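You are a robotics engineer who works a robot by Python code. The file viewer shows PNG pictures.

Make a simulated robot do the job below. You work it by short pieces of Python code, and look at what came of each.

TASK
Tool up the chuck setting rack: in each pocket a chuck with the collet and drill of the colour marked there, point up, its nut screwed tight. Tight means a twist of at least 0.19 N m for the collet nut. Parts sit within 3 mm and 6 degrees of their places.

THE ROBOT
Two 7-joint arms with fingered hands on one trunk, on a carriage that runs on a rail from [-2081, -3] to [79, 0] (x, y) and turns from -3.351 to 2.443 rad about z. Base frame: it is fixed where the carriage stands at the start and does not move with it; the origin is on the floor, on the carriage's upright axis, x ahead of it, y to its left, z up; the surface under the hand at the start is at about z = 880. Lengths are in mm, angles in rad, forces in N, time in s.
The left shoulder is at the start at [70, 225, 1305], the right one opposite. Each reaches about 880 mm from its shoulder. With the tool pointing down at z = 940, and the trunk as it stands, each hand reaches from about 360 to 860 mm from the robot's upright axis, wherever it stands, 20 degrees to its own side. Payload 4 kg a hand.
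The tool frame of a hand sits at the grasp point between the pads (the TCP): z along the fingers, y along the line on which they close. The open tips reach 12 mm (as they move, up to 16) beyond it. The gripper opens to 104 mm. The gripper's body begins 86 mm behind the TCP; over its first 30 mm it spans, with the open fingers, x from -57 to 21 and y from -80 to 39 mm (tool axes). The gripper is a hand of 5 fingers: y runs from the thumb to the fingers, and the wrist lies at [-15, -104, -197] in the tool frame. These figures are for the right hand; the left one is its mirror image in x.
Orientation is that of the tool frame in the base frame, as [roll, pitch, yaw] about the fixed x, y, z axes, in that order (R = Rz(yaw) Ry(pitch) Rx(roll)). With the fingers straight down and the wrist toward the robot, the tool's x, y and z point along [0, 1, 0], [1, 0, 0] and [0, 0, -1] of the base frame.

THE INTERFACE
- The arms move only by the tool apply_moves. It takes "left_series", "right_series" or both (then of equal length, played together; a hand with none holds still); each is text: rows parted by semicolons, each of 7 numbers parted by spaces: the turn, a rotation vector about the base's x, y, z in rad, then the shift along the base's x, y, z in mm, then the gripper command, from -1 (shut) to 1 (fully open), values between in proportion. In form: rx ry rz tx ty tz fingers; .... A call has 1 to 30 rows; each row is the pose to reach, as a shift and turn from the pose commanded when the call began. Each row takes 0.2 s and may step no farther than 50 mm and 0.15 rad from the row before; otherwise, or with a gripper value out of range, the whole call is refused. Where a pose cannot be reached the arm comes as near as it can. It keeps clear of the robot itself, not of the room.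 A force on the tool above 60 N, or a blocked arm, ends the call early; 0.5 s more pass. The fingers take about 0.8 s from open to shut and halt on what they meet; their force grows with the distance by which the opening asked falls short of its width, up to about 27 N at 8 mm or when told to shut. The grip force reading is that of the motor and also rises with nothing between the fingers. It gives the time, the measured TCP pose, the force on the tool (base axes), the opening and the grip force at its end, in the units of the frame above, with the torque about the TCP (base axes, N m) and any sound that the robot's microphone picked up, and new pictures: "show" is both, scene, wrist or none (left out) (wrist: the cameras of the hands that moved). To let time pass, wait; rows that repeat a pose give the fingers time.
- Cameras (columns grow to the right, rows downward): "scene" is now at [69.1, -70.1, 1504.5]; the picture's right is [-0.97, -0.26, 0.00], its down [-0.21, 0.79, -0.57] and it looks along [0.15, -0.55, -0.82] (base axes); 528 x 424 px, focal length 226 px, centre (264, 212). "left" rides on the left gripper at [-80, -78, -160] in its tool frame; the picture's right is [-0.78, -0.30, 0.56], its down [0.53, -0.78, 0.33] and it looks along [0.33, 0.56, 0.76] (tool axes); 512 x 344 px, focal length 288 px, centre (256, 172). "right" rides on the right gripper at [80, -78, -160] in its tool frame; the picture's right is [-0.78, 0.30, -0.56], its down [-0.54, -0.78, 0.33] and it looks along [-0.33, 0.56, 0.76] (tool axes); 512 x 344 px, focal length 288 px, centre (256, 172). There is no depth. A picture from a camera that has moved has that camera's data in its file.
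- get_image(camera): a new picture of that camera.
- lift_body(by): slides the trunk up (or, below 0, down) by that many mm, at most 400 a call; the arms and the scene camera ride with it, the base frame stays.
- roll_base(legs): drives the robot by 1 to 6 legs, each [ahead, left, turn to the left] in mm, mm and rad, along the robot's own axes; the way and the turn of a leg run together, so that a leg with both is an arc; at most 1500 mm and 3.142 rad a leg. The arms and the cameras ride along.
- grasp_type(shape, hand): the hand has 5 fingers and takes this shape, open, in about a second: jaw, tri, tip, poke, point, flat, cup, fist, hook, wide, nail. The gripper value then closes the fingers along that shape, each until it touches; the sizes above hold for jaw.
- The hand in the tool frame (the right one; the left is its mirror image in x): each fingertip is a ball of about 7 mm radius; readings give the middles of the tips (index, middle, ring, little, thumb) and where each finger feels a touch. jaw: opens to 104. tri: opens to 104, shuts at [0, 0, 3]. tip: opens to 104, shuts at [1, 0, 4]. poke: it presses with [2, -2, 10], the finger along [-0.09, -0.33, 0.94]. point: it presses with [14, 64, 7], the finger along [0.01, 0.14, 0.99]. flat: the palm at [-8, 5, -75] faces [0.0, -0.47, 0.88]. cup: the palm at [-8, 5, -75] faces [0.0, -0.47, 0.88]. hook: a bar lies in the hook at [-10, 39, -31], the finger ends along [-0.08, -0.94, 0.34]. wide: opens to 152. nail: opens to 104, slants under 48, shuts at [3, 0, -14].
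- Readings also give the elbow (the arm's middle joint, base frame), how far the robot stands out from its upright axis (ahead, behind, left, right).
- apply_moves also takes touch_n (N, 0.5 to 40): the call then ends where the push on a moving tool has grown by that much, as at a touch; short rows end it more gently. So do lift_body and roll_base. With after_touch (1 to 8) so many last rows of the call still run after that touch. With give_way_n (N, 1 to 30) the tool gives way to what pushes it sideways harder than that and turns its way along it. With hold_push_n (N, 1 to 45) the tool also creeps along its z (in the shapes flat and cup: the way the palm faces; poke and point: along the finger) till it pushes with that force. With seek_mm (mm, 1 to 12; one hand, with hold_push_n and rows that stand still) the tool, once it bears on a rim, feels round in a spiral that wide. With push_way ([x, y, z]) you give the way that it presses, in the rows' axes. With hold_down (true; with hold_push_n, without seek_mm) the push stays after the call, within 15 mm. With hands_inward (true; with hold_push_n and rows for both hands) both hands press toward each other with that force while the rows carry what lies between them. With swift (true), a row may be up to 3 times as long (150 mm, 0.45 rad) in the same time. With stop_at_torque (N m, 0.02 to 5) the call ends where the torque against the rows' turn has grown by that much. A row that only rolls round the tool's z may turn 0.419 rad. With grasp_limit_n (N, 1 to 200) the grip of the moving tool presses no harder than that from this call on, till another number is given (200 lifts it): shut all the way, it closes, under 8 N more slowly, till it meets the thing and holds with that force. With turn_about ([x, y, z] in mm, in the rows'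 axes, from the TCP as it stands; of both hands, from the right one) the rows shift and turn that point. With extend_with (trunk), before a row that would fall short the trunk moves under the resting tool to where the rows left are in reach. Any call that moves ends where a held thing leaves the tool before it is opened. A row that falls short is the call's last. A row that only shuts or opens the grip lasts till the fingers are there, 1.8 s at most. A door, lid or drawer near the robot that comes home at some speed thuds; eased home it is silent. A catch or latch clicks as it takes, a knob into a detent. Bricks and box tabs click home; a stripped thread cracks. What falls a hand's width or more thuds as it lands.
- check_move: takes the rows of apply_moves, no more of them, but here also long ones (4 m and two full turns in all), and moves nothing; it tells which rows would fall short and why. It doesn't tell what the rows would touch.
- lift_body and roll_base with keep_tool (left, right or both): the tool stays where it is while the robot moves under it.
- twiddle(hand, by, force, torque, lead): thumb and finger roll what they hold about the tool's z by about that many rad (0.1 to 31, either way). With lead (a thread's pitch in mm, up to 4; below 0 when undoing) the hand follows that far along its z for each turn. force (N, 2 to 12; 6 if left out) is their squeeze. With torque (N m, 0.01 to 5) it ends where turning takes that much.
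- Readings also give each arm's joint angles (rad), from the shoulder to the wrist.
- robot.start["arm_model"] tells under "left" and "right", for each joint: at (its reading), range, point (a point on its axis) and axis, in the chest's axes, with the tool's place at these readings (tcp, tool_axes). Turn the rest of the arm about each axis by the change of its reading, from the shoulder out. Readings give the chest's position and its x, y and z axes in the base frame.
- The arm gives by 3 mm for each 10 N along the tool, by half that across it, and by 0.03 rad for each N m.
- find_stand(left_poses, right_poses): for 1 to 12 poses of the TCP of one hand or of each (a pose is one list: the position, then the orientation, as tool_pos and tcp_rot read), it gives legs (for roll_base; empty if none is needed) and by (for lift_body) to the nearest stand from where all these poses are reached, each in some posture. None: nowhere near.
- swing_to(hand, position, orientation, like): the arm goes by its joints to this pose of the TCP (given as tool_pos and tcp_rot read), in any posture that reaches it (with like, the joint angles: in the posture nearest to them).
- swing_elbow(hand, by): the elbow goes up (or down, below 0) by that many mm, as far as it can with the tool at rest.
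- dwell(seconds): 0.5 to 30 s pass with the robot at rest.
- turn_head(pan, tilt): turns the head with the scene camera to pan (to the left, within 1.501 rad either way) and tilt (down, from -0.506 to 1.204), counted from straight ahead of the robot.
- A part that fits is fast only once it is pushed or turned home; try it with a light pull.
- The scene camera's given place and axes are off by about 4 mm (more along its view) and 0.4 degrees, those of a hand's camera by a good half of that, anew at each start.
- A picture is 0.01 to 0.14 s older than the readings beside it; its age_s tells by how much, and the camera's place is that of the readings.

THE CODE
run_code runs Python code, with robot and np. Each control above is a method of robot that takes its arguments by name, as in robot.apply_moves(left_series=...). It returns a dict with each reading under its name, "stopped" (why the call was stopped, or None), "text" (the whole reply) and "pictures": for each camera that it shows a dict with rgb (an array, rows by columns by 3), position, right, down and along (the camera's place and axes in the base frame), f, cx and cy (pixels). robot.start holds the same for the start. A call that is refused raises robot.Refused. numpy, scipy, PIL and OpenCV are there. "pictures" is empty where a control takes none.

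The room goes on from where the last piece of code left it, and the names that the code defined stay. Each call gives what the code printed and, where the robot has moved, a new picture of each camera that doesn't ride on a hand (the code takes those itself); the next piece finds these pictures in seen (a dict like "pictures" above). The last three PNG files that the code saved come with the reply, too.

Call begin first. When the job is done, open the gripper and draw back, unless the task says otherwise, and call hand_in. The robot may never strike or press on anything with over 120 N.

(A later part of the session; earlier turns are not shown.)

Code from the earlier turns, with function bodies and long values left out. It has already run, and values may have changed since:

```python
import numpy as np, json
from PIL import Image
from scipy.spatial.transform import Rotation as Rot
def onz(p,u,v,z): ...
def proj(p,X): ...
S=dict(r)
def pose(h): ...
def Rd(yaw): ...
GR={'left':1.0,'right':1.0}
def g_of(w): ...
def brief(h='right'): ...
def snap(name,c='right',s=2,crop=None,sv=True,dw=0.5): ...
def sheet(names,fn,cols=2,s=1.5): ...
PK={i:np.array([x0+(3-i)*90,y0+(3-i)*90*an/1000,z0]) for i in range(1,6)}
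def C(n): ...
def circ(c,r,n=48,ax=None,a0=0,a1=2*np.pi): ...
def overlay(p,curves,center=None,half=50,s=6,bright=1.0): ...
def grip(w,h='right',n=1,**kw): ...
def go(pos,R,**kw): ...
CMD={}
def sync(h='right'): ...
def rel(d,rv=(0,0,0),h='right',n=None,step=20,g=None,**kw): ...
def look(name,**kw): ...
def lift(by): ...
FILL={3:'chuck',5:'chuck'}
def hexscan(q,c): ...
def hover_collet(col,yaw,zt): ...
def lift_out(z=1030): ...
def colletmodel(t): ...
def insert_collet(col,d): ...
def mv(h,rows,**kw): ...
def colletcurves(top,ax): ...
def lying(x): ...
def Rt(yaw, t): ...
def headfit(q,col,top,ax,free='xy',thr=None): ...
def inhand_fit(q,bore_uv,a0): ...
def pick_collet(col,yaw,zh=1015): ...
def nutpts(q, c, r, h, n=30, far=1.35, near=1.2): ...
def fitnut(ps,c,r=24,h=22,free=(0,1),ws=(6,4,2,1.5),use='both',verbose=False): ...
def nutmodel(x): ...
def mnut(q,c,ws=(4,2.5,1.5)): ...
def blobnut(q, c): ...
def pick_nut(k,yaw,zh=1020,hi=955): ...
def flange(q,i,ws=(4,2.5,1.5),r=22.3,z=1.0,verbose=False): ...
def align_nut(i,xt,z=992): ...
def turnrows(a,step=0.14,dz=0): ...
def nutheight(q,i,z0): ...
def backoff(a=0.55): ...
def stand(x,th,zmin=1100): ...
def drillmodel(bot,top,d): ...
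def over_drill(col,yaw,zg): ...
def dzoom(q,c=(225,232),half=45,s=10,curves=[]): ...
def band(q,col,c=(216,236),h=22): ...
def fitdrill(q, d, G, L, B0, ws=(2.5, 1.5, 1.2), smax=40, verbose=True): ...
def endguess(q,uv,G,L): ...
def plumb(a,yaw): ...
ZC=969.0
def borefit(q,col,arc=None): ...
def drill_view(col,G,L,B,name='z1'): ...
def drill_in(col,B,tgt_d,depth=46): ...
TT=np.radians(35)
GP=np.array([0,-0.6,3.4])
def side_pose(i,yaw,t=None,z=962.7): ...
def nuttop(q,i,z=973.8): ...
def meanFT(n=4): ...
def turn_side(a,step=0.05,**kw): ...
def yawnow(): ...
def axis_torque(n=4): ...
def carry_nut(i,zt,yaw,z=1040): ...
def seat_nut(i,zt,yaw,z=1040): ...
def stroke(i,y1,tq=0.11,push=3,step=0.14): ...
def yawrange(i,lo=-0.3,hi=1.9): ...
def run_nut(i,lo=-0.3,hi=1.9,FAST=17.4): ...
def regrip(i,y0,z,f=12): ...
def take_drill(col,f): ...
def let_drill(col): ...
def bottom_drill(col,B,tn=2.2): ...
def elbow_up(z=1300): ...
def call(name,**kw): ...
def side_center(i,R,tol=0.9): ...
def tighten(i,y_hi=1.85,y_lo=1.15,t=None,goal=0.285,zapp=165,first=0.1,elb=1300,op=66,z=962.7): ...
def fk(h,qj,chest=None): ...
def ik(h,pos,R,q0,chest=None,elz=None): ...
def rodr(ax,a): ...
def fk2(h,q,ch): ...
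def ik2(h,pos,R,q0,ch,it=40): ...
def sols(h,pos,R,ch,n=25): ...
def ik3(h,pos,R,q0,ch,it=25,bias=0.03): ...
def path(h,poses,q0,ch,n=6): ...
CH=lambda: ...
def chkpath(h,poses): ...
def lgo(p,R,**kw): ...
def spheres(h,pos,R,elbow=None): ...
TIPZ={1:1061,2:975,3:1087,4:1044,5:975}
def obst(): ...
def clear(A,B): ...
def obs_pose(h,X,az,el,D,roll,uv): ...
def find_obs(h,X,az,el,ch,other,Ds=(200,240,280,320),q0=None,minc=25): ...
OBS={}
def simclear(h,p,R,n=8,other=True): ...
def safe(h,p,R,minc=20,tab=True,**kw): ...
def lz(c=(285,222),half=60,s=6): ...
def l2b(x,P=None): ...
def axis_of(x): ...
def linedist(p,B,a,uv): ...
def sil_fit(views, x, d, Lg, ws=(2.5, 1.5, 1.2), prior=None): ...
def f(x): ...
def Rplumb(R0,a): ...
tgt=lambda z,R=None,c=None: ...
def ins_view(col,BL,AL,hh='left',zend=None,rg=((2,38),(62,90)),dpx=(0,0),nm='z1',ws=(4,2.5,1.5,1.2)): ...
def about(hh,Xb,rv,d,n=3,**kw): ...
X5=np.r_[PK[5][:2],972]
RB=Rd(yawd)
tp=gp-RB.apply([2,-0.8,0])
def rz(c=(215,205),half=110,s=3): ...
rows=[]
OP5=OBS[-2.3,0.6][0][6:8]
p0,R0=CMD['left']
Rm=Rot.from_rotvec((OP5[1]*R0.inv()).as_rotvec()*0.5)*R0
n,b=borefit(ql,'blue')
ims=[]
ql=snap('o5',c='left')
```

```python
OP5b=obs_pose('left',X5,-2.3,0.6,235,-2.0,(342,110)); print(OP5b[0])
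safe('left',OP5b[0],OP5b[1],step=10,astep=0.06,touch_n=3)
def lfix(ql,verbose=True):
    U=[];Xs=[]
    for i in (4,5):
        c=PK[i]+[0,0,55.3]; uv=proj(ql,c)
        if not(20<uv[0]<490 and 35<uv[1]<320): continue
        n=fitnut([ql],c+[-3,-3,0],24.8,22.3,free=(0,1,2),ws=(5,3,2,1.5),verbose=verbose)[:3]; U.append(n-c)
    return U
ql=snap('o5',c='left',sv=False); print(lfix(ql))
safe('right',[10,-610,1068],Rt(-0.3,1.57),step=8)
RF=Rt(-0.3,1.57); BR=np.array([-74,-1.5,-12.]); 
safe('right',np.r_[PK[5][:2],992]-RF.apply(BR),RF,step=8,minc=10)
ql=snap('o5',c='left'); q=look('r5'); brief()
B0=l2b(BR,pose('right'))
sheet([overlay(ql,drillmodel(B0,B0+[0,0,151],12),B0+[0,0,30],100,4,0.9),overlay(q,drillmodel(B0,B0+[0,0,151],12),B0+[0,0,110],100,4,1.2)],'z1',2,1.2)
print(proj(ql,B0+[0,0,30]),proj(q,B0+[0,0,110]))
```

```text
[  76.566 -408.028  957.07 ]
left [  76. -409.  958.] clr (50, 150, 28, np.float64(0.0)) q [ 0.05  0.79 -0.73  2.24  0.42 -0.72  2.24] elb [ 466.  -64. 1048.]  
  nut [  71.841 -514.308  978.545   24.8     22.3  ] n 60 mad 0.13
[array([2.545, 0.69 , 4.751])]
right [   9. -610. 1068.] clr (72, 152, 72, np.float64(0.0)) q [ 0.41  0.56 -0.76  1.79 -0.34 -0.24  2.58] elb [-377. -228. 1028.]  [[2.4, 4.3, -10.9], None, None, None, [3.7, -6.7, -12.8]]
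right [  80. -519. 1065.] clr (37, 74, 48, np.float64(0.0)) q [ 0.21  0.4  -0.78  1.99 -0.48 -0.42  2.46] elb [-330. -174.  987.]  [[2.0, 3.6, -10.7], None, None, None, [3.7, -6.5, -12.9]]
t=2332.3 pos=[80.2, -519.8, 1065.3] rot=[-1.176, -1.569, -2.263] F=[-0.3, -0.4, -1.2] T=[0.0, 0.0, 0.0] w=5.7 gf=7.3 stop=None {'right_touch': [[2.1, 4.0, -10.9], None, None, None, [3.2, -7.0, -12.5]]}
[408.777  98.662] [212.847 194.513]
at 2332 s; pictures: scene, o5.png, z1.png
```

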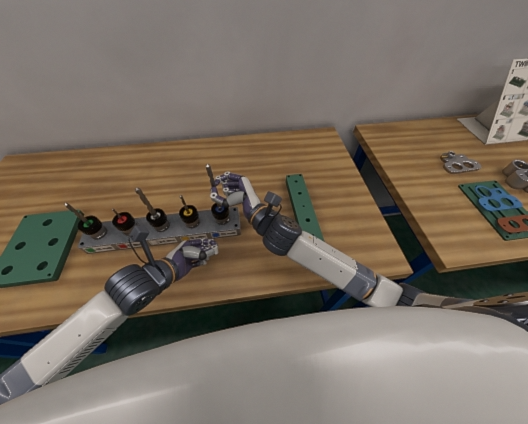

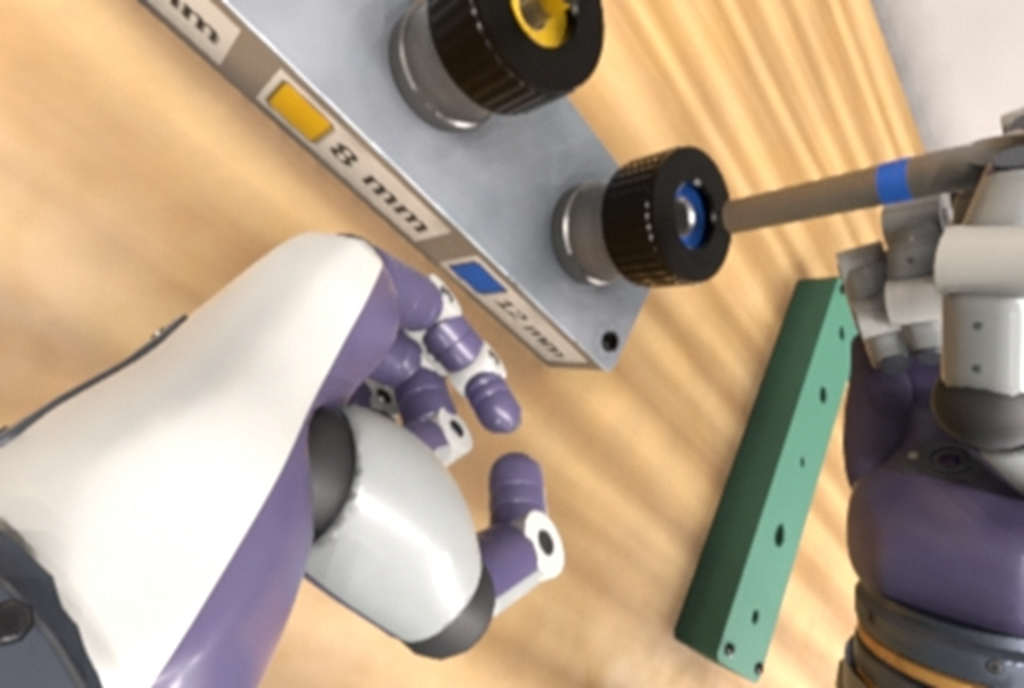

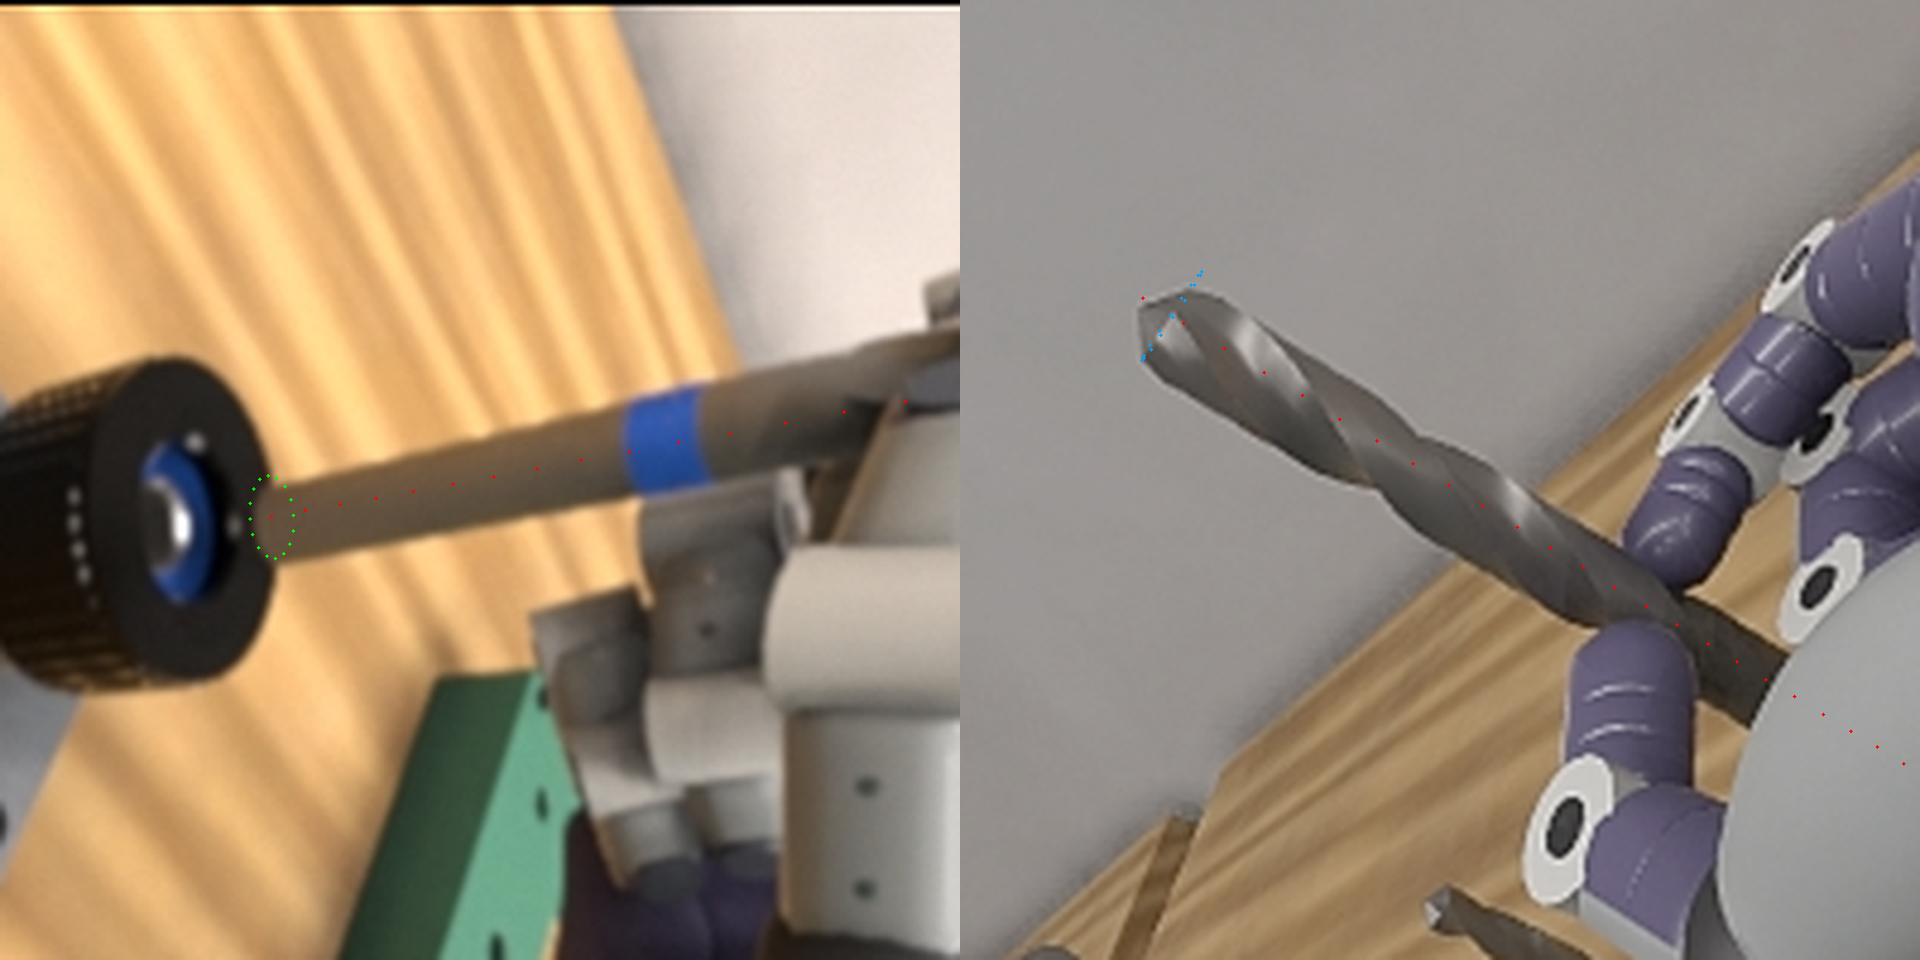

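```python
c5=PK[5]+[0,0,55.3]; print(c5)
LOFF=np.array([2.545,0.69,4.751])
def lview(name='o5'):
    ql=dict(snap(name,c='left',sv=False)); ql['position']=np.array(ql['position'])-LOFF; return ql
ql=lview(); q=look('r5')
n=fitnut([ql],c5,24.8,22.3,ws=(3,2,1.5),verbose=True)[:3]
P=pose('right'); B0=onz(ql,308+(272/4.8),-1+521/4.8,992) 
x=sil_fit([(ql,[(3,62)],True),(q,[(88,146)],False)],np.r_[l2b(BR,P),0,0],12,151,ws=(6,4,2.5,1.5),prior=lambda y:np.r_[(proj(q,y[:3]+axis_of(y)*150.5)-[112+(1142-960)/4.8,94+305/4.8])*2])
Bb=x[:3]; ab=axis_of(x); BR=P[1].inv().apply(Bb-P[0]); AR=P[1].inv().apply(ab); print('tool',BR,AR,BR+AR*77)
bo=circ(np.r_[n[:2],ZC],7.25,24)
sheet([overlay(ql,drillmodel(Bb,Bb+ab*151,12)+[bo,circ(n,24.8),circ(n,12.5,30)],Bb+ab*15,80,5,0.9),overlay(q,drillmodel(Bb,Bb+ab*151,12),Bb+ab*110,100,4,1.2)],'z1',2,1.2)
```

```text
[  69.296 -514.998  973.793]
  nut [  69.411 -514.917  973.793   24.8     22.3  ] n 55 mad 0.17
  sil [  67.403 -511.667  989.204    0.04    -0.038] n 152 mad 0.47
tool [-75.998  -3.744 -14.68 ] [0.999 0.02  0.05 ] [  0.89   -2.169 -10.836]
at 2333 s; pictures: scene, z1.png
```

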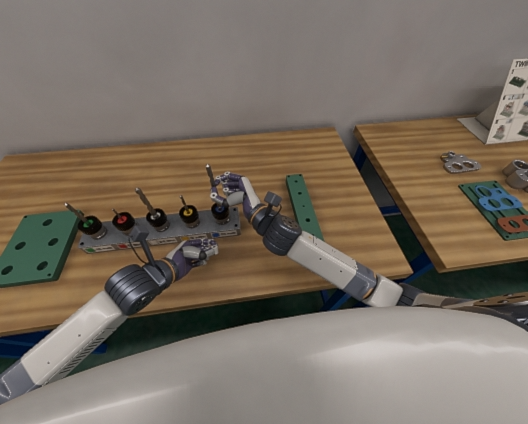

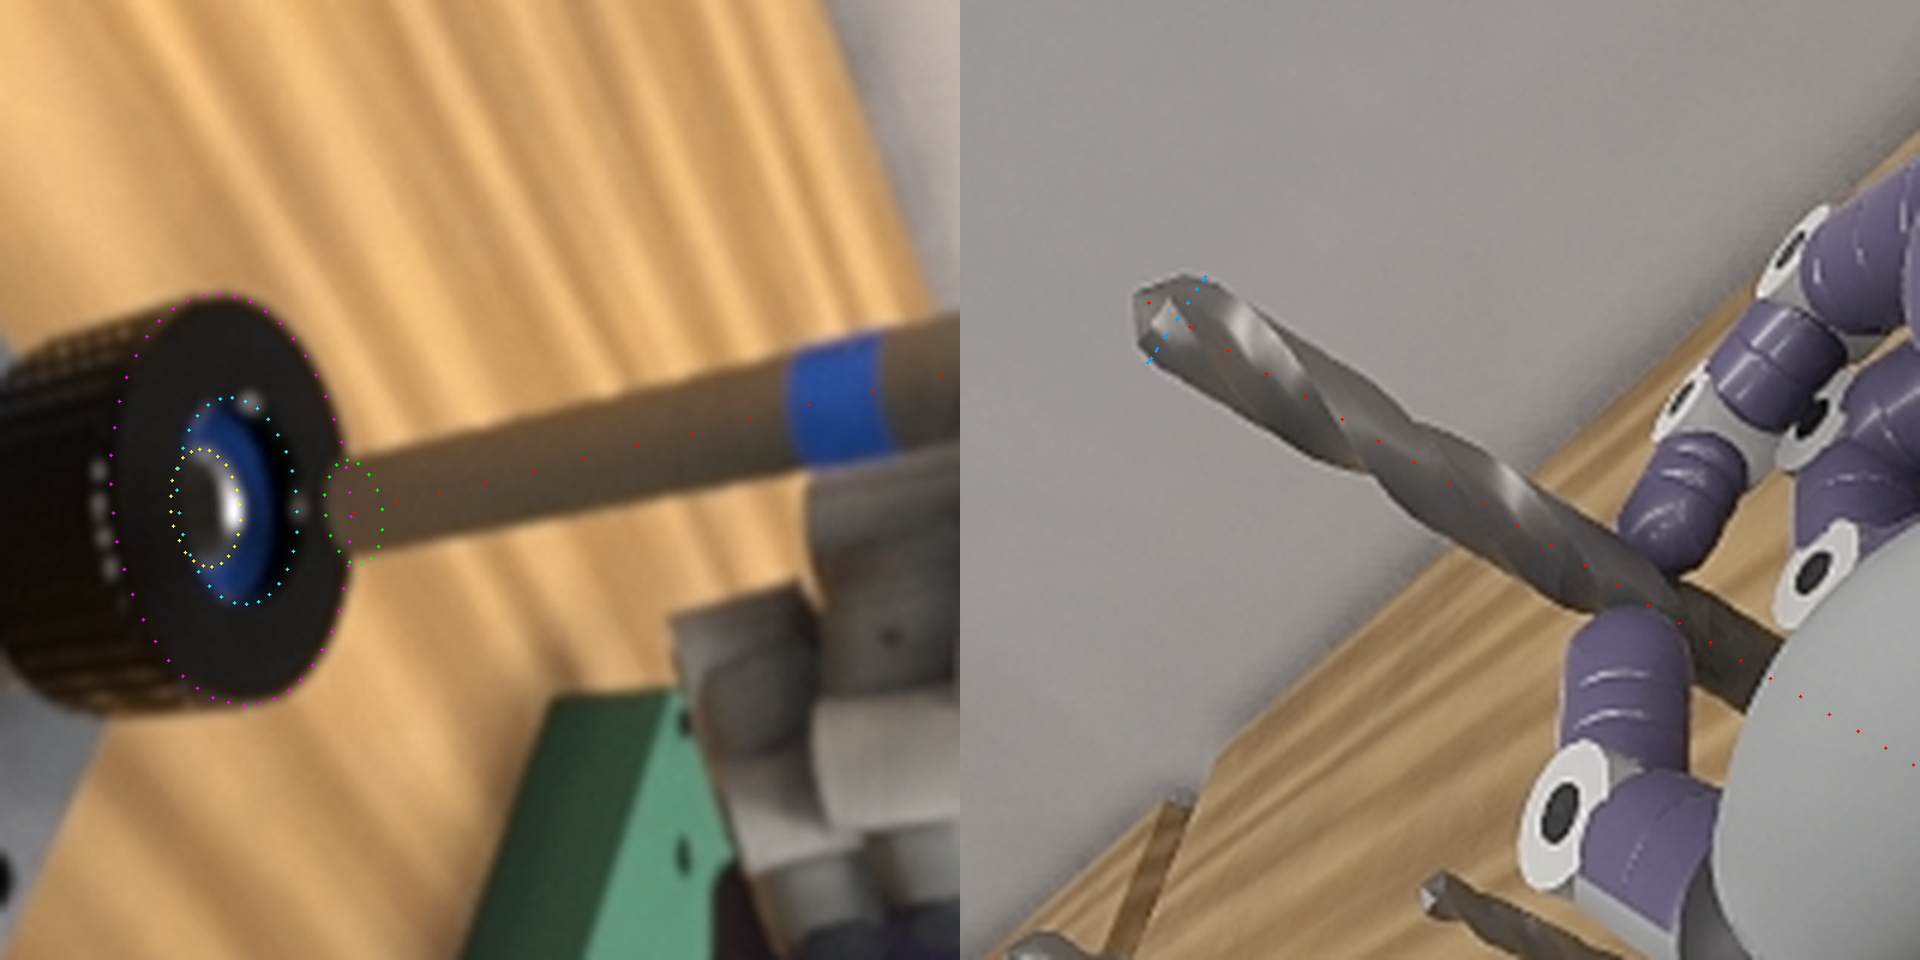

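```python
about('right',Bb,np.cross(ab,[0,0,1]),np.r_[(n-Bb)[:2],-14],n=8,touch_n=2.5)
def view5(ws=(4,2.5,1.5),end=True):
    ql=lview(); q=look('r5'); P=pose('right')
    n=fitnut([ql],c5,24.8,22.3,ws=(3,2,1.5))[:3]
    B0=l2b(BR,P); a0=P[1].apply(AR)
    x=sil_fit([(ql,[(4,62)],end),(q,[(88,146)],False)],np.r_[B0,a0[:2]/a0[2]],12,151,ws=ws,prior=lambda y:np.r_[(y[2]-B0[2])*0.3])
    Bb=x[:3]; ab=axis_of(x); print('kin',B0,'seen',Bb,'axis',ab,'nut',n,'d',(n-Bb)[:2],S['right_mean force'],S.get('right_touch'))
    bo=circ(np.r_[n[:2],ZC],7.25,24)
    sheet([overlay(ql,drillmodel(Bb,Bb+ab*151,12)+[bo,circ(n,24.8),circ(n,12.5,30)],np.r_[n[:2],985],50,8,1.1),overlay(q,drillmodel(Bb,Bb+ab*151,12),Bb+ab*110,100,4,1.2)],'z1',2,1.2)
    return Bb,ab,n
Bb,ab,n=view5()
```

```text
sil [  70.084 -515.006  974.97     0.002    0.002] n 147 mad 0.39
kin [  69.164 -514.009  975.554] seen [  70.084 -515.006  974.97 ] axis [0.002 0.002 1.   ] nut [  69.41  -515.002  973.793] d [-0.674  0.004] [-0.23, 0.09, -1.25] [[1.8, 3.9, -11.6], None, None, None, [2.6, -7.5, -13.8]]
at 2336 s; pictures: scene, z1.png
```

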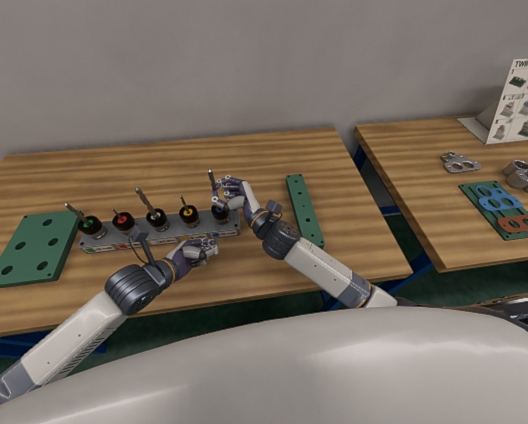

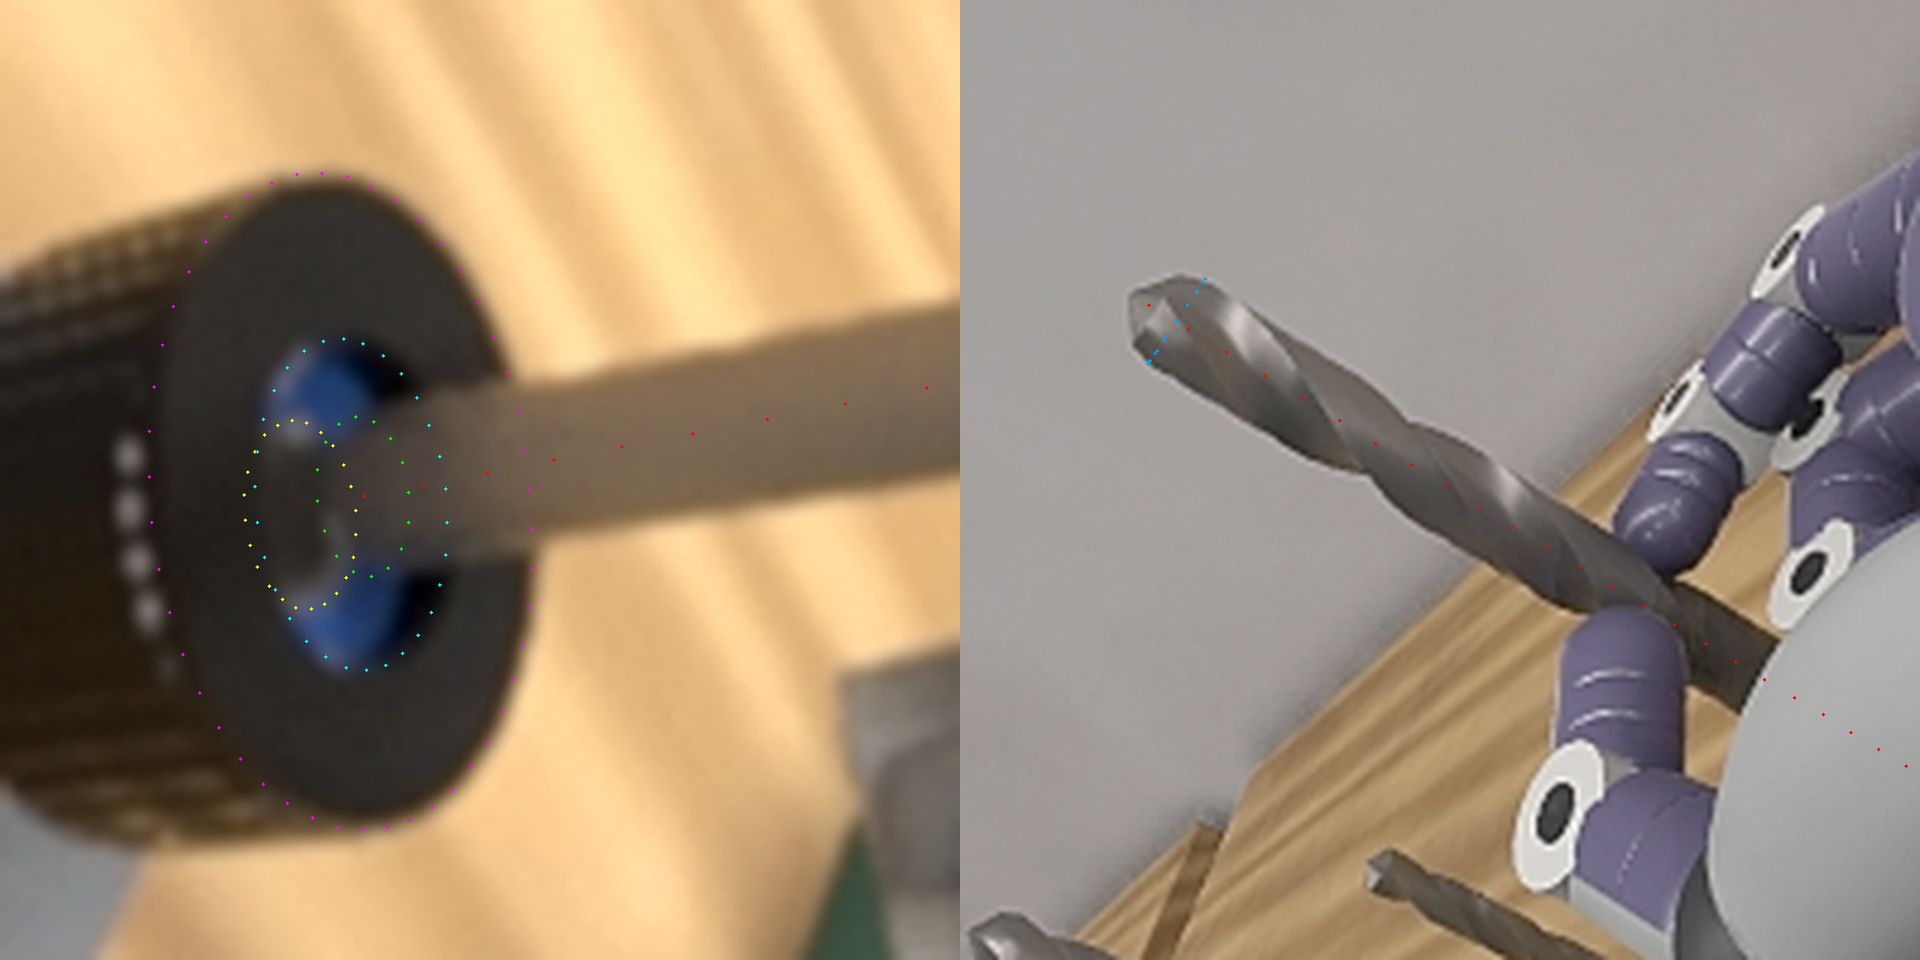

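```python
rel([-0.5,0.2,0])
for k in range(6):
    r=rel([0,0,-3],n=3,touch_n=2.2); call('dwell',seconds=0.7)
    print(l2b(BR,pose('right')),S['right_mean force'],S['right_torque'],S.get('right_touch'),r['stopped'])
    if r['stopped']: break
Bb,ab,n=view5(end=False)
```

```text
[  69.583 -512.859  971.782] [-0.15, 0.13, -1.22] [0.01, -0.01, -0.01] [[2.3, 4.9, -11.8], None, None, None, [3.2, -7.0, -13.2]] None
[  70.148 -512.919  969.343] [-0.07, 0.08, -0.79] [-0.05, 0.02, 0.05] [[1.5, 3.5, -10.7], None, None, None, [3.1, -6.0, -13.4]] None
[  69.758 -514.791  966.77 ] [-0.38, 0.35, -1.16] [0.0, -0.04, 0.02] [[1.6, 4.4, -10.5], None, None, None, [2.5, -7.2, -13.5]] None
[  68.558 -513.891  963.37 ] [-0.18, -0.15, -1.24] [-0.05, -0.01, 0.03] [[2.1, 4.4, -11.2], None, None, None, [3.4, -6.7, -13.4]] None
[  69.687 -514.759  960.182] [-0.16, -0.32, -1.15] [-0.01, 0.01, 0.03] [[2.1, 3.4, -10.7], None, None, None, [3.3, -7.2, -12.8]] None
[  69.287 -514.659  956.782] [0.04, 0.12, -1.08] [-0.02, -0.03, 0.01] [[1.9, 4.7, -11.0], None, None, None, [2.1, -7.7, -13.1]] None
  sil [  69.112 -514.718  956.753    0.015   -0.011] n 129 mad 0.34
kin [  69.322 -514.735  956.758] seen [  69.112 -514.718  956.753] axis [ 0.015 -0.011  1.   ] nut [  69.46  -514.901  973.793] d [ 0.348 -0.183] [-0.42, 0.29, -0.93] [[1.6, 4.3, -10.9], None, None, None, [3.2, -7.2, -12.4]]
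at 2348 s; pictures: scene, z1.png
```

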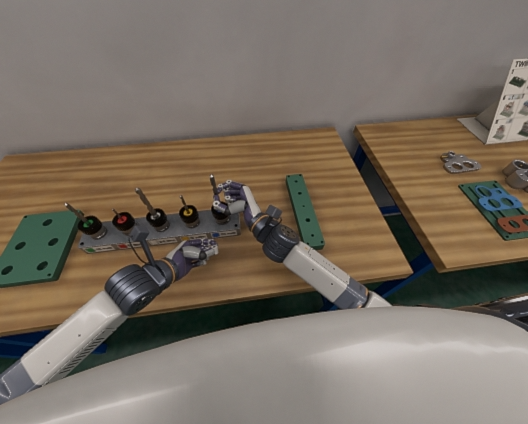

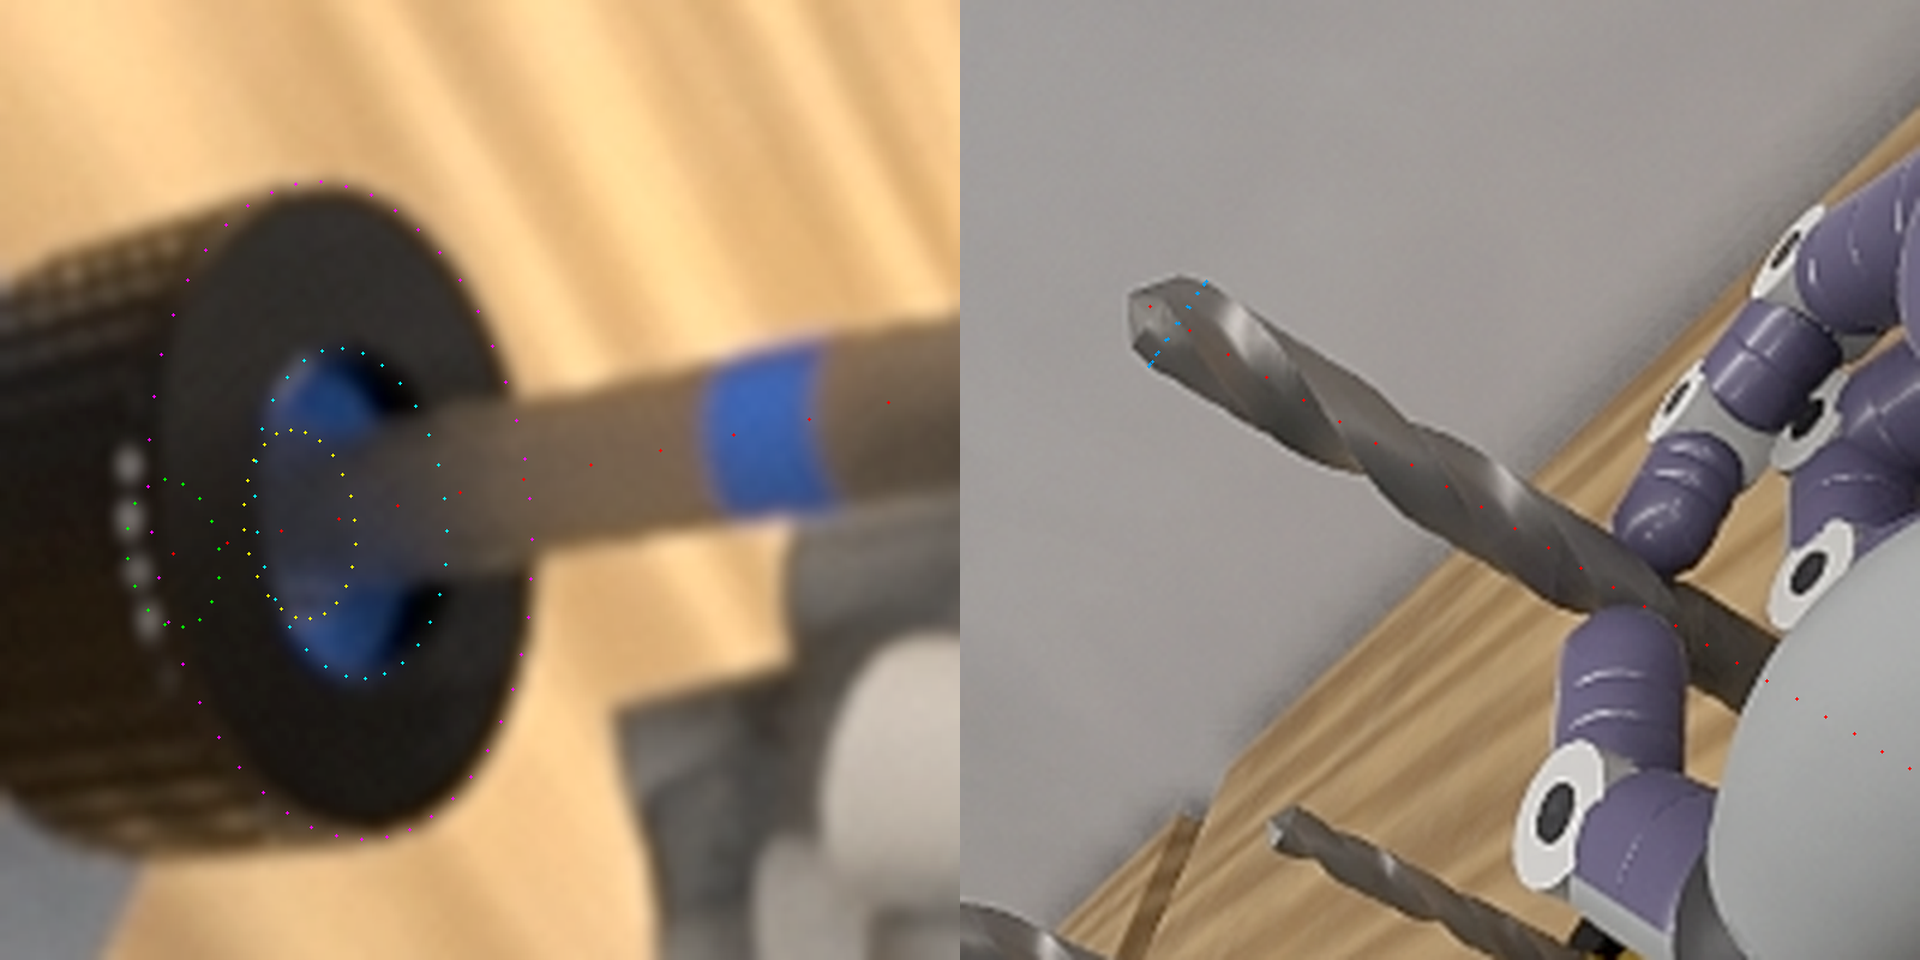

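```python
GRp=np.array([2.5,-1.5,-12.]); g0=l2b(GRp,pose('right')); print(g0)
for k in range(8):
    r=about('right',l2b(GRp,pose('right')),pose('right')[1].apply([0,-0.05 if k<5 else 0,0]),[-0.2*(k<4),0.15*(k<4),-4.5],n=5,touch_n=2.5); call('dwell',seconds=0.6)
    g=l2b(GRp,pose('right')); print(g,'end z',round(g[2]-78.5,1),S['right_mean force'],S.get('right_touch'),r['stopped'])
    if r['stopped']: break
ql=lview(); Image.fromarray(overlay(ql,[],np.r_[PK[5][:2],995],80,6,1.0)).save('z1.png')
```

```text
[  68.382 -514.983 1035.328]
[  67.272 -514.894 1032.013] end z 953.5 [0.15, -0.05, -0.63] [[2.4, 3.9, -11.1], None, None, None, [2.9, -6.8, -12.8]] None
[  68.82  -514.542 1027.991] end z 949.5 [-0.08, -0.45, -0.83] [[1.5, 3.8, -11.5], None, None, None, [3.2, -7.0, -13.3]] None
[  67.887 -514.772 1022.766] end z 944.3 [0.22, -0.42, -1.45] [[2.1, 4.2, -10.3], None, None, None, [2.8, -6.8, -13.2]] None
[  67.374 -513.812 1018.521] end z 940.0 [0.58, -0.43, -1.16] [[1.4, 3.5, -10.0], None, None, None, [2.6, -7.1, -13.0]] None
[  68.947 -513.533 1013.568] end z 935.1 [0.35, -0.69, -1.74] [[0.5, 3.5, -10.0], None, None, None, [2.7, -6.5, -13.6]] None
[  67.557 -514.235 1007.49 ] end z 929.0 [0.85, -0.96, -0.67] [[1.5, 4.0, -10.2], None, None, None, [2.9, -7.0, -13.4]] None
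[  67.857 -513.335 1006.99 ] end z 928.5 [0.21, -0.48, -0.72] [[1.6, 4.3, -10.0], None, None, None, [3.2, -6.9, -13.0]] stopped in row 5 (right hand): the force on the tool changed by as much as was asked; the commanded pose now lies on the row's line, as far along as the tool got
at 2362 s; pictures: scene, z1.png
```

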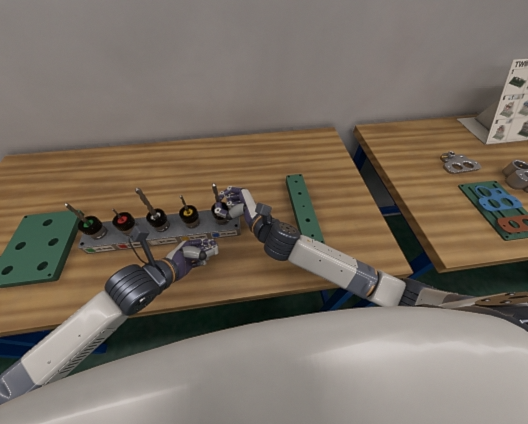

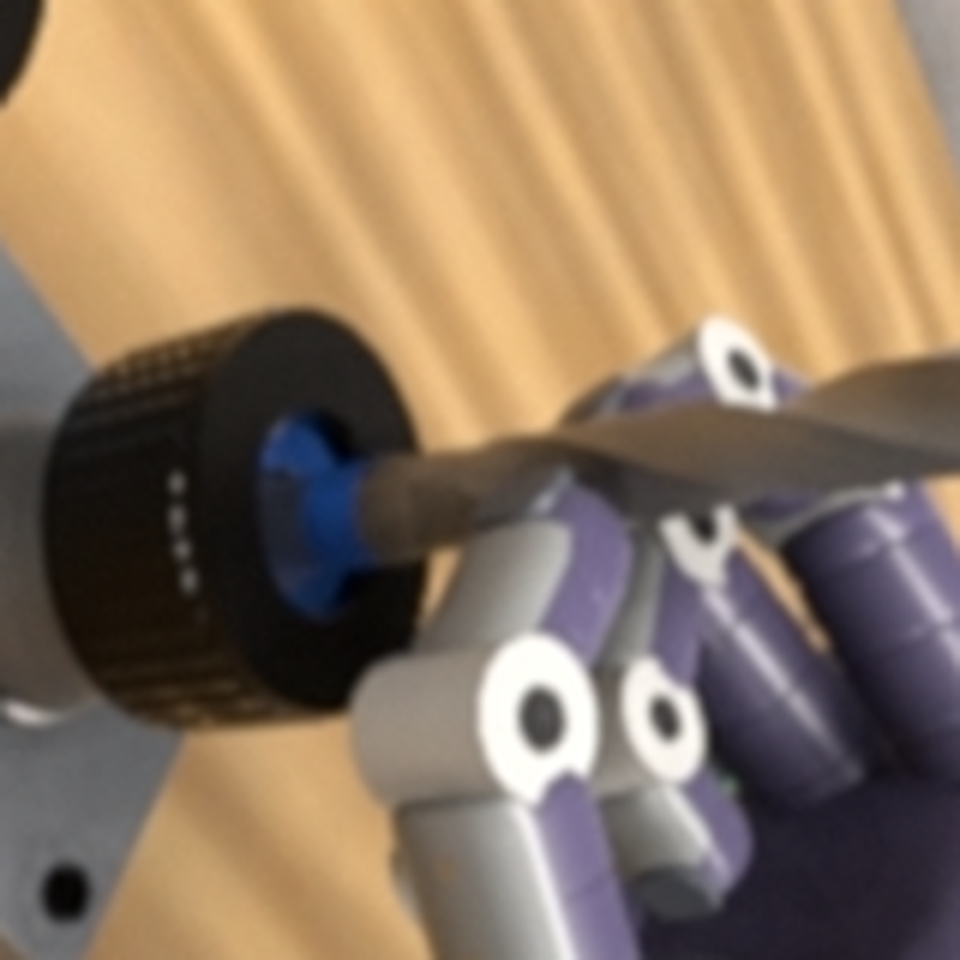

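```python
try: grip(20,n=2)
except RuntimeError as e: print(e)
grip(30); call('dwell',seconds=0.6); print(S['right_mean force'],S.get('right_touch')); sync()
R=CMD['right'][1]; r=rel(R.apply([0,0,-45])+[0,0,5],n=9,touch_n=3); print(r['stopped'])
TIPZ[5]=1078; FILL[5]='drill'
ql=lview(); B5=np.r_[PK[5][:2],927]
a1=overlay(ql,drillmodel(B5,B5+[0,0,151],12)[:1],np.r_[PK[5][:2],995],80,5,1.0)
safe('right',[-40,-500,1090],Rt(-0.2,1.2),minc=5,step=15)
safe('left',OP5b[0]+[70,20,80],OP5b[1],step=15)
safe('left',[290,-410,1060],Rm,step=25)
q=look('r5'); a2=overlay(q,drillmodel(B5,B5+[0,0,151],12),np.r_[PK[5][:2],1030],80,5,1.2)
sheet([a1,a2],'z1',2,1)
```

```text
[-0.14, -0.09, -0.14] None
None
right [ -40. -500. 1090.] clr (21, 86, 93, np.float64(0.0)) q [ 0.52  1.01 -0.93  2.28  0.14 -0.57  2.26] elb [-488. -210. 1132.]  
left [ 145. -388. 1039.] clr (54, 169, 49, np.float64(0.0)) q [ 0.    1.15 -0.52  2.44  0.67 -0.66  2.32] elb [ 540.  -50. 1147.]  
left [ 291. -413. 1059.] clr (87, 207, 122, np.float64(4.3)) q [-0.69  1.14  0.2   2.51  0.2  -0.74  2.53] elb [ 535.   39. 1172.]
at 2374 s; pictures: scene, z1.png
```

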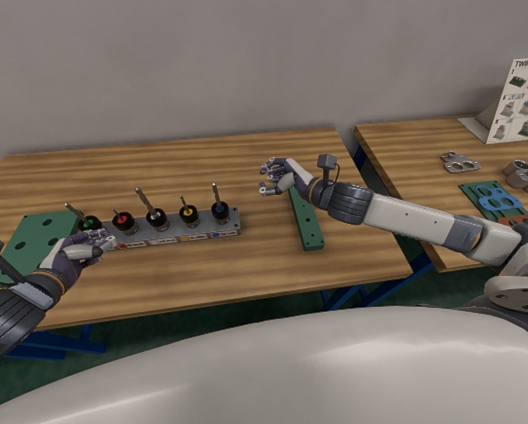

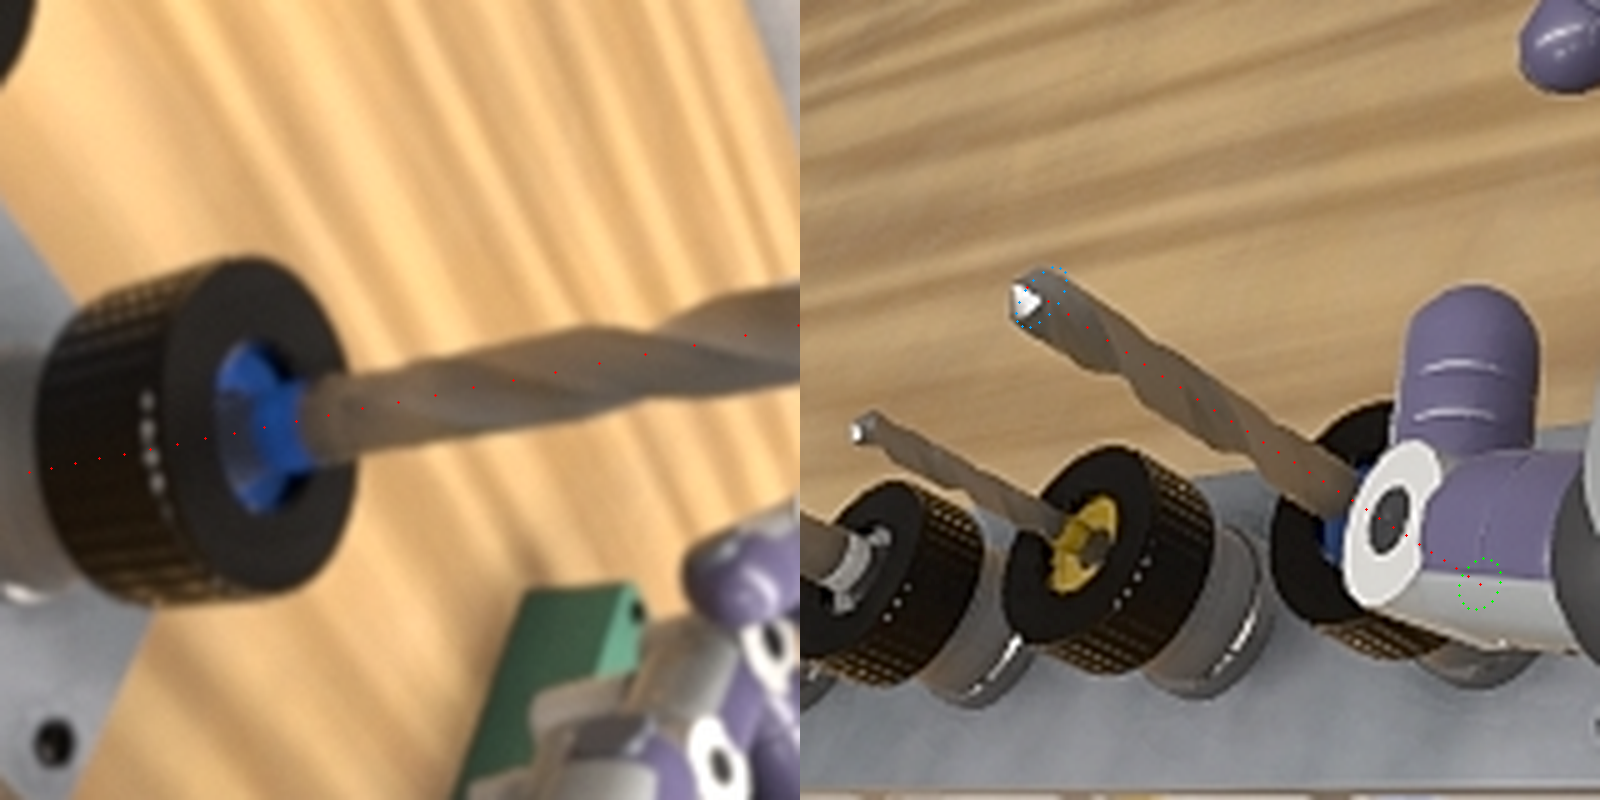

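```python
safe('left',[430,-430,1180],Rt(0.6,-0.5),step=25)
safe('right',[-60,-560,1170],Rd(0.6),step=25)
lift(1415-S['chest position'][2])
call('grasp_type',shape='tri',hand='right'); GR['right']=1; call('dwell',seconds=0.5); sync()
print(S['right_joint angles'],S['left_tool_pos'],S['left_elbow'],GP,TT)
for ch in [(0,-1.5,1415),(0,-1.2,1415),(0,-0.9,1415),(69,-0.9,1415)]:
    print(ch)
    ps=[side_pose(5,y) for y in (1.75,1.75,1.45,1.15)]; ps[0]=(ps[0][0]+[0,0,165],ps[0][1])
    path('right',ps,[1.154,0.869,-1.306,1.401,2.162,-1.211,-0.524],ch,n=3)
```

```text
left [ 431. -430. 1178.] clr (94, 329, 167, np.float64(1.2)) q [-0.79  1.35  1.08  2.23  1.27 -1.16  1.2 ] elb [ 565.    4. 1248.]  
right [ -60. -560. 1170.] clr (93, 380, 196, np.float64(0.0)) q [ 1.63  0.78 -1.42  1.92  1.29 -1.21  0.66] elb [-424. -357. 1313.]  
chest [2.4, -0.2, 1415.8] [-59.5, -559.9, 1287.9]
[1.637, 0.777, -1.435, 1.918, 1.295, -1.199, 0.667] [430.3, -430.7, 1298.3] [567.3, 3.0, 1365.9] [ 0.  -0.6  3.4] 0.6108652381980153
(0, -1.5, 1415)
[  70. -517. 1130.] err 0.0 marg 0.39 q6min 1.59 q [ 1.23  0.09 -1.25  0.79  1.98 -1.62 -0.81] elb [-209. -408. 1306.] wr [ -10. -659. 1283.]
[  70. -517.  965.] err 19.8 marg 0.03 q6min 1.58 q [ 1.09 -0.22 -1.2   0.07  1.81 -1.58 -1.32] elb [-151. -375. 1249.] wr [ -17. -640. 1127.]
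[  70. -517.  965.] err 5.8 marg 0.32 q6min 1.36 q [ 0.93  0.05 -1.06  0.61  1.72 -1.36 -0.9 ] elb [-199. -364. 1220.] wr [ -49. -629. 1118.]
[  69. -517.  965.] err 0.0 marg 0.52 q6min 1.13 q [ 0.79  0.22 -0.99  0.98  1.61 -1.13 -0.55] elb [-261. -334. 1186.] wr [ -78. -589. 1118.]
(0, -1.2, 1415)
[  70. -517. 1130.] err 0.0 marg 0.52 q6min 1.44 q [ 1.1   0.61 -1.16  1.26  2.03 -1.48 -0.64] elb [-258. -456. 1292.] wr [ -10. -659. 1283.]
[  70. -517.  965.] err 0.0 marg 0.55 q6min 1.44 q [ 0.89  0.42 -1.11  0.86  1.87 -1.44 -0.98] elb [-205. -426. 1221.] wr [ -10. -659. 1118.]
[  70. -517.  965.] err 0.0 marg 0.64 q6min 1.23 q [ 0.73  0.54 -0.95  1.11  1.79 -1.23 -0.71] elb [-258. -400. 1199.] wr [ -49. -629. 1118.]
[  69. -517.  965.] err 0.0 marg 0.84 q6min 1.02 q [ 0.56  0.62 -0.81  1.34  1.64 -1.02 -0.41] elb [-299. -366. 1181.] wr [ -78. -589. 1118.]
(0, -0.9, 1415)
[  70. -517. 1130.] err 0.0 marg 0.66 q6min 1.3 q [ 0.9   1.1  -1.04  1.56  2.15 -1.34 -0.63] elb [-279. -487. 1318.] wr [ -10. -659. 1283.]
[  70. -517.  965.] err 0.0 marg 0.7 q6min 1.29 q [ 0.62  0.86 -0.93  1.22  1.98 -1.29 -0.91] elb [-237. -462. 1232.] wr [ -10. -659. 1118.]
[  70. -517.  965.] err 0.0 marg 0.78 q6min 1.09 q [ 0.38  0.92 -0.69  1.39  1.9  -1.09 -0.68] elb [-280. -431. 1220.] wr [ -49. -629. 1118.]
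[  69. -517.  965.] err 0.0 marg 0.95 q6min 0.89 q [ 0.11  0.93 -0.44  1.57  1.75 -0.89 -0.41] elb [-315. -393. 1207.] wr [ -78. -589. 1118.]
(69, -0.9, 1415)
[  70. -517. 1130.] err 0.0 marg 0.58 q6min 1.32 q [ 0.84  1.28 -1.06  1.61  2.24 -1.34 -0.76] elb [-258. -466. 1346.] wr [ -10. -659. 1283.]
[  70. -517.  965.] err 0.0 marg 0.67 q6min 1.29 q [ 0.53  1.01 -0.93  1.28  2.08 -1.29 -1.02] elb [-216. -453. 1254.] wr [ -10. -659. 1118.]
[  70. -517.  965.] err 0.0 marg 0.78 q6min 1.1 q [ 0.23  1.05 -0.62  1.42  2.03 -1.1  -0.82] elb [-256. -419. 1246.] wr [ -49. -629. 1118.]
[  69. -517.  965.] err 0.0 marg 0.86 q6min 0.91 q [-0.09  1.02 -0.28  1.58  1.9  -0.91 -0.57] elb [-287. -375. 1232.] wr [ -78. -589. 1118.]
at 2384 s; pictures: scene
```

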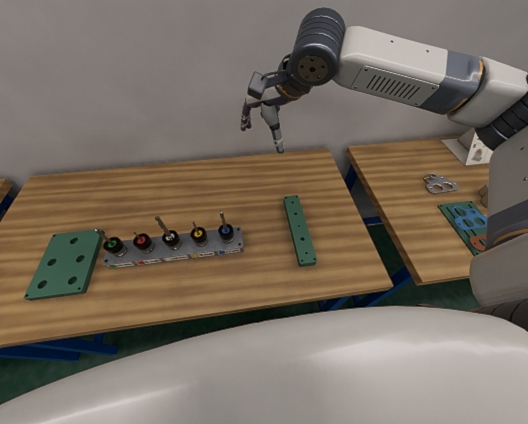

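```python
stand(69,-0.9,1200)
print(S['left_tool_pos'],S['left_elbow'])
pos,R=side_pose(5,1.75)
safe('right',pos+[0,0,220],R,g=g_of(66))
d=tighten(5,y_hi=1.75,y_lo=1.1); print(d); brief()
```

```text
base [68.1, 1.7, -0.901] [331.9, -498.1, 1287.9] [-80.8, -533.2, 1433.4] [69.2, -0.2, 1414.8]
[663.8, -114.8, 1298.2] [530.6, 321.3, 1369.4]
right [  70. -517. 1186.] clr (93, 422, 290, np.float64(0.0)) q [ 1.22  1.35 -1.37  1.67  2.35 -1.36 -0.71] elb [-264. -468. 1382.]  
elbow [-254.7, -449.4, 1301.2] [0.52, 1.18, -0.606, 1.614, 2.089, -1.471, -0.672]
  e [-1.394  1.878  0.378] None
  e [-0.198  0.997 -0.645] None
  e [ 0.217  0.128 -0.764] None
zero 0.0 [(0.09, 0.03), (0.19, 0.054), (0.3, 0.097), (0.34, 0.128), (0.4, 0.112), (0.43, 0.147), (0.49, 0.135), (0.54, 0.208), (0.58, 0.215), (0.63, 0.258)] final 0.258 [4.15 2.15 0.05] [[8.8, 21.8, 2.8], [-7.8, 23.9, 5.0], None, None, [-1.2, -23.6, 1.2]] [0.0, 1.161, -0.527, 1.607, 2.086, -0.723, -0.621]
  e [ 1.865  2.424 -1.58 ] None
  e [0.021 0.028 1.008] None
zero -0.0 [(0.09, 0.03), (0.19, 0.054), (0.3, 0.097), (0.34, 0.128), (0.4, 0.112), (0.43, 0.147), (0.49, 0.135), (0.54, 0.208), (0.58, 0.215), (0.63, 0.258), (0.03, 0.071), (0.06, 0.161), (0.08, 0.238), (0.11, 0.272), (0.14, 0.266), (0.17, 0.292), (0.21, 0.312), (0.24, 0.304)] final 0.31 [2.075 4.525 0.025] [[7.8, 22.3, 3.3], [-8.0, 24.0, 4.2], None, None, [0.1, -25.1, 1.0]] [0.251, 1.014, -0.597, 1.4, 1.977, -1.176, -0.834]
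True
t=2496.6 pos=[69.7, -516.8, 1131.2] rot=[3.136, -0.614, 1.731] F=[0.4, -0.2, -0.2] T=[0.01, -0.01, 0.03] w=63.4 gf=0.0 stop=None {}
at 2497 s; pictures: scene, t5.png
```

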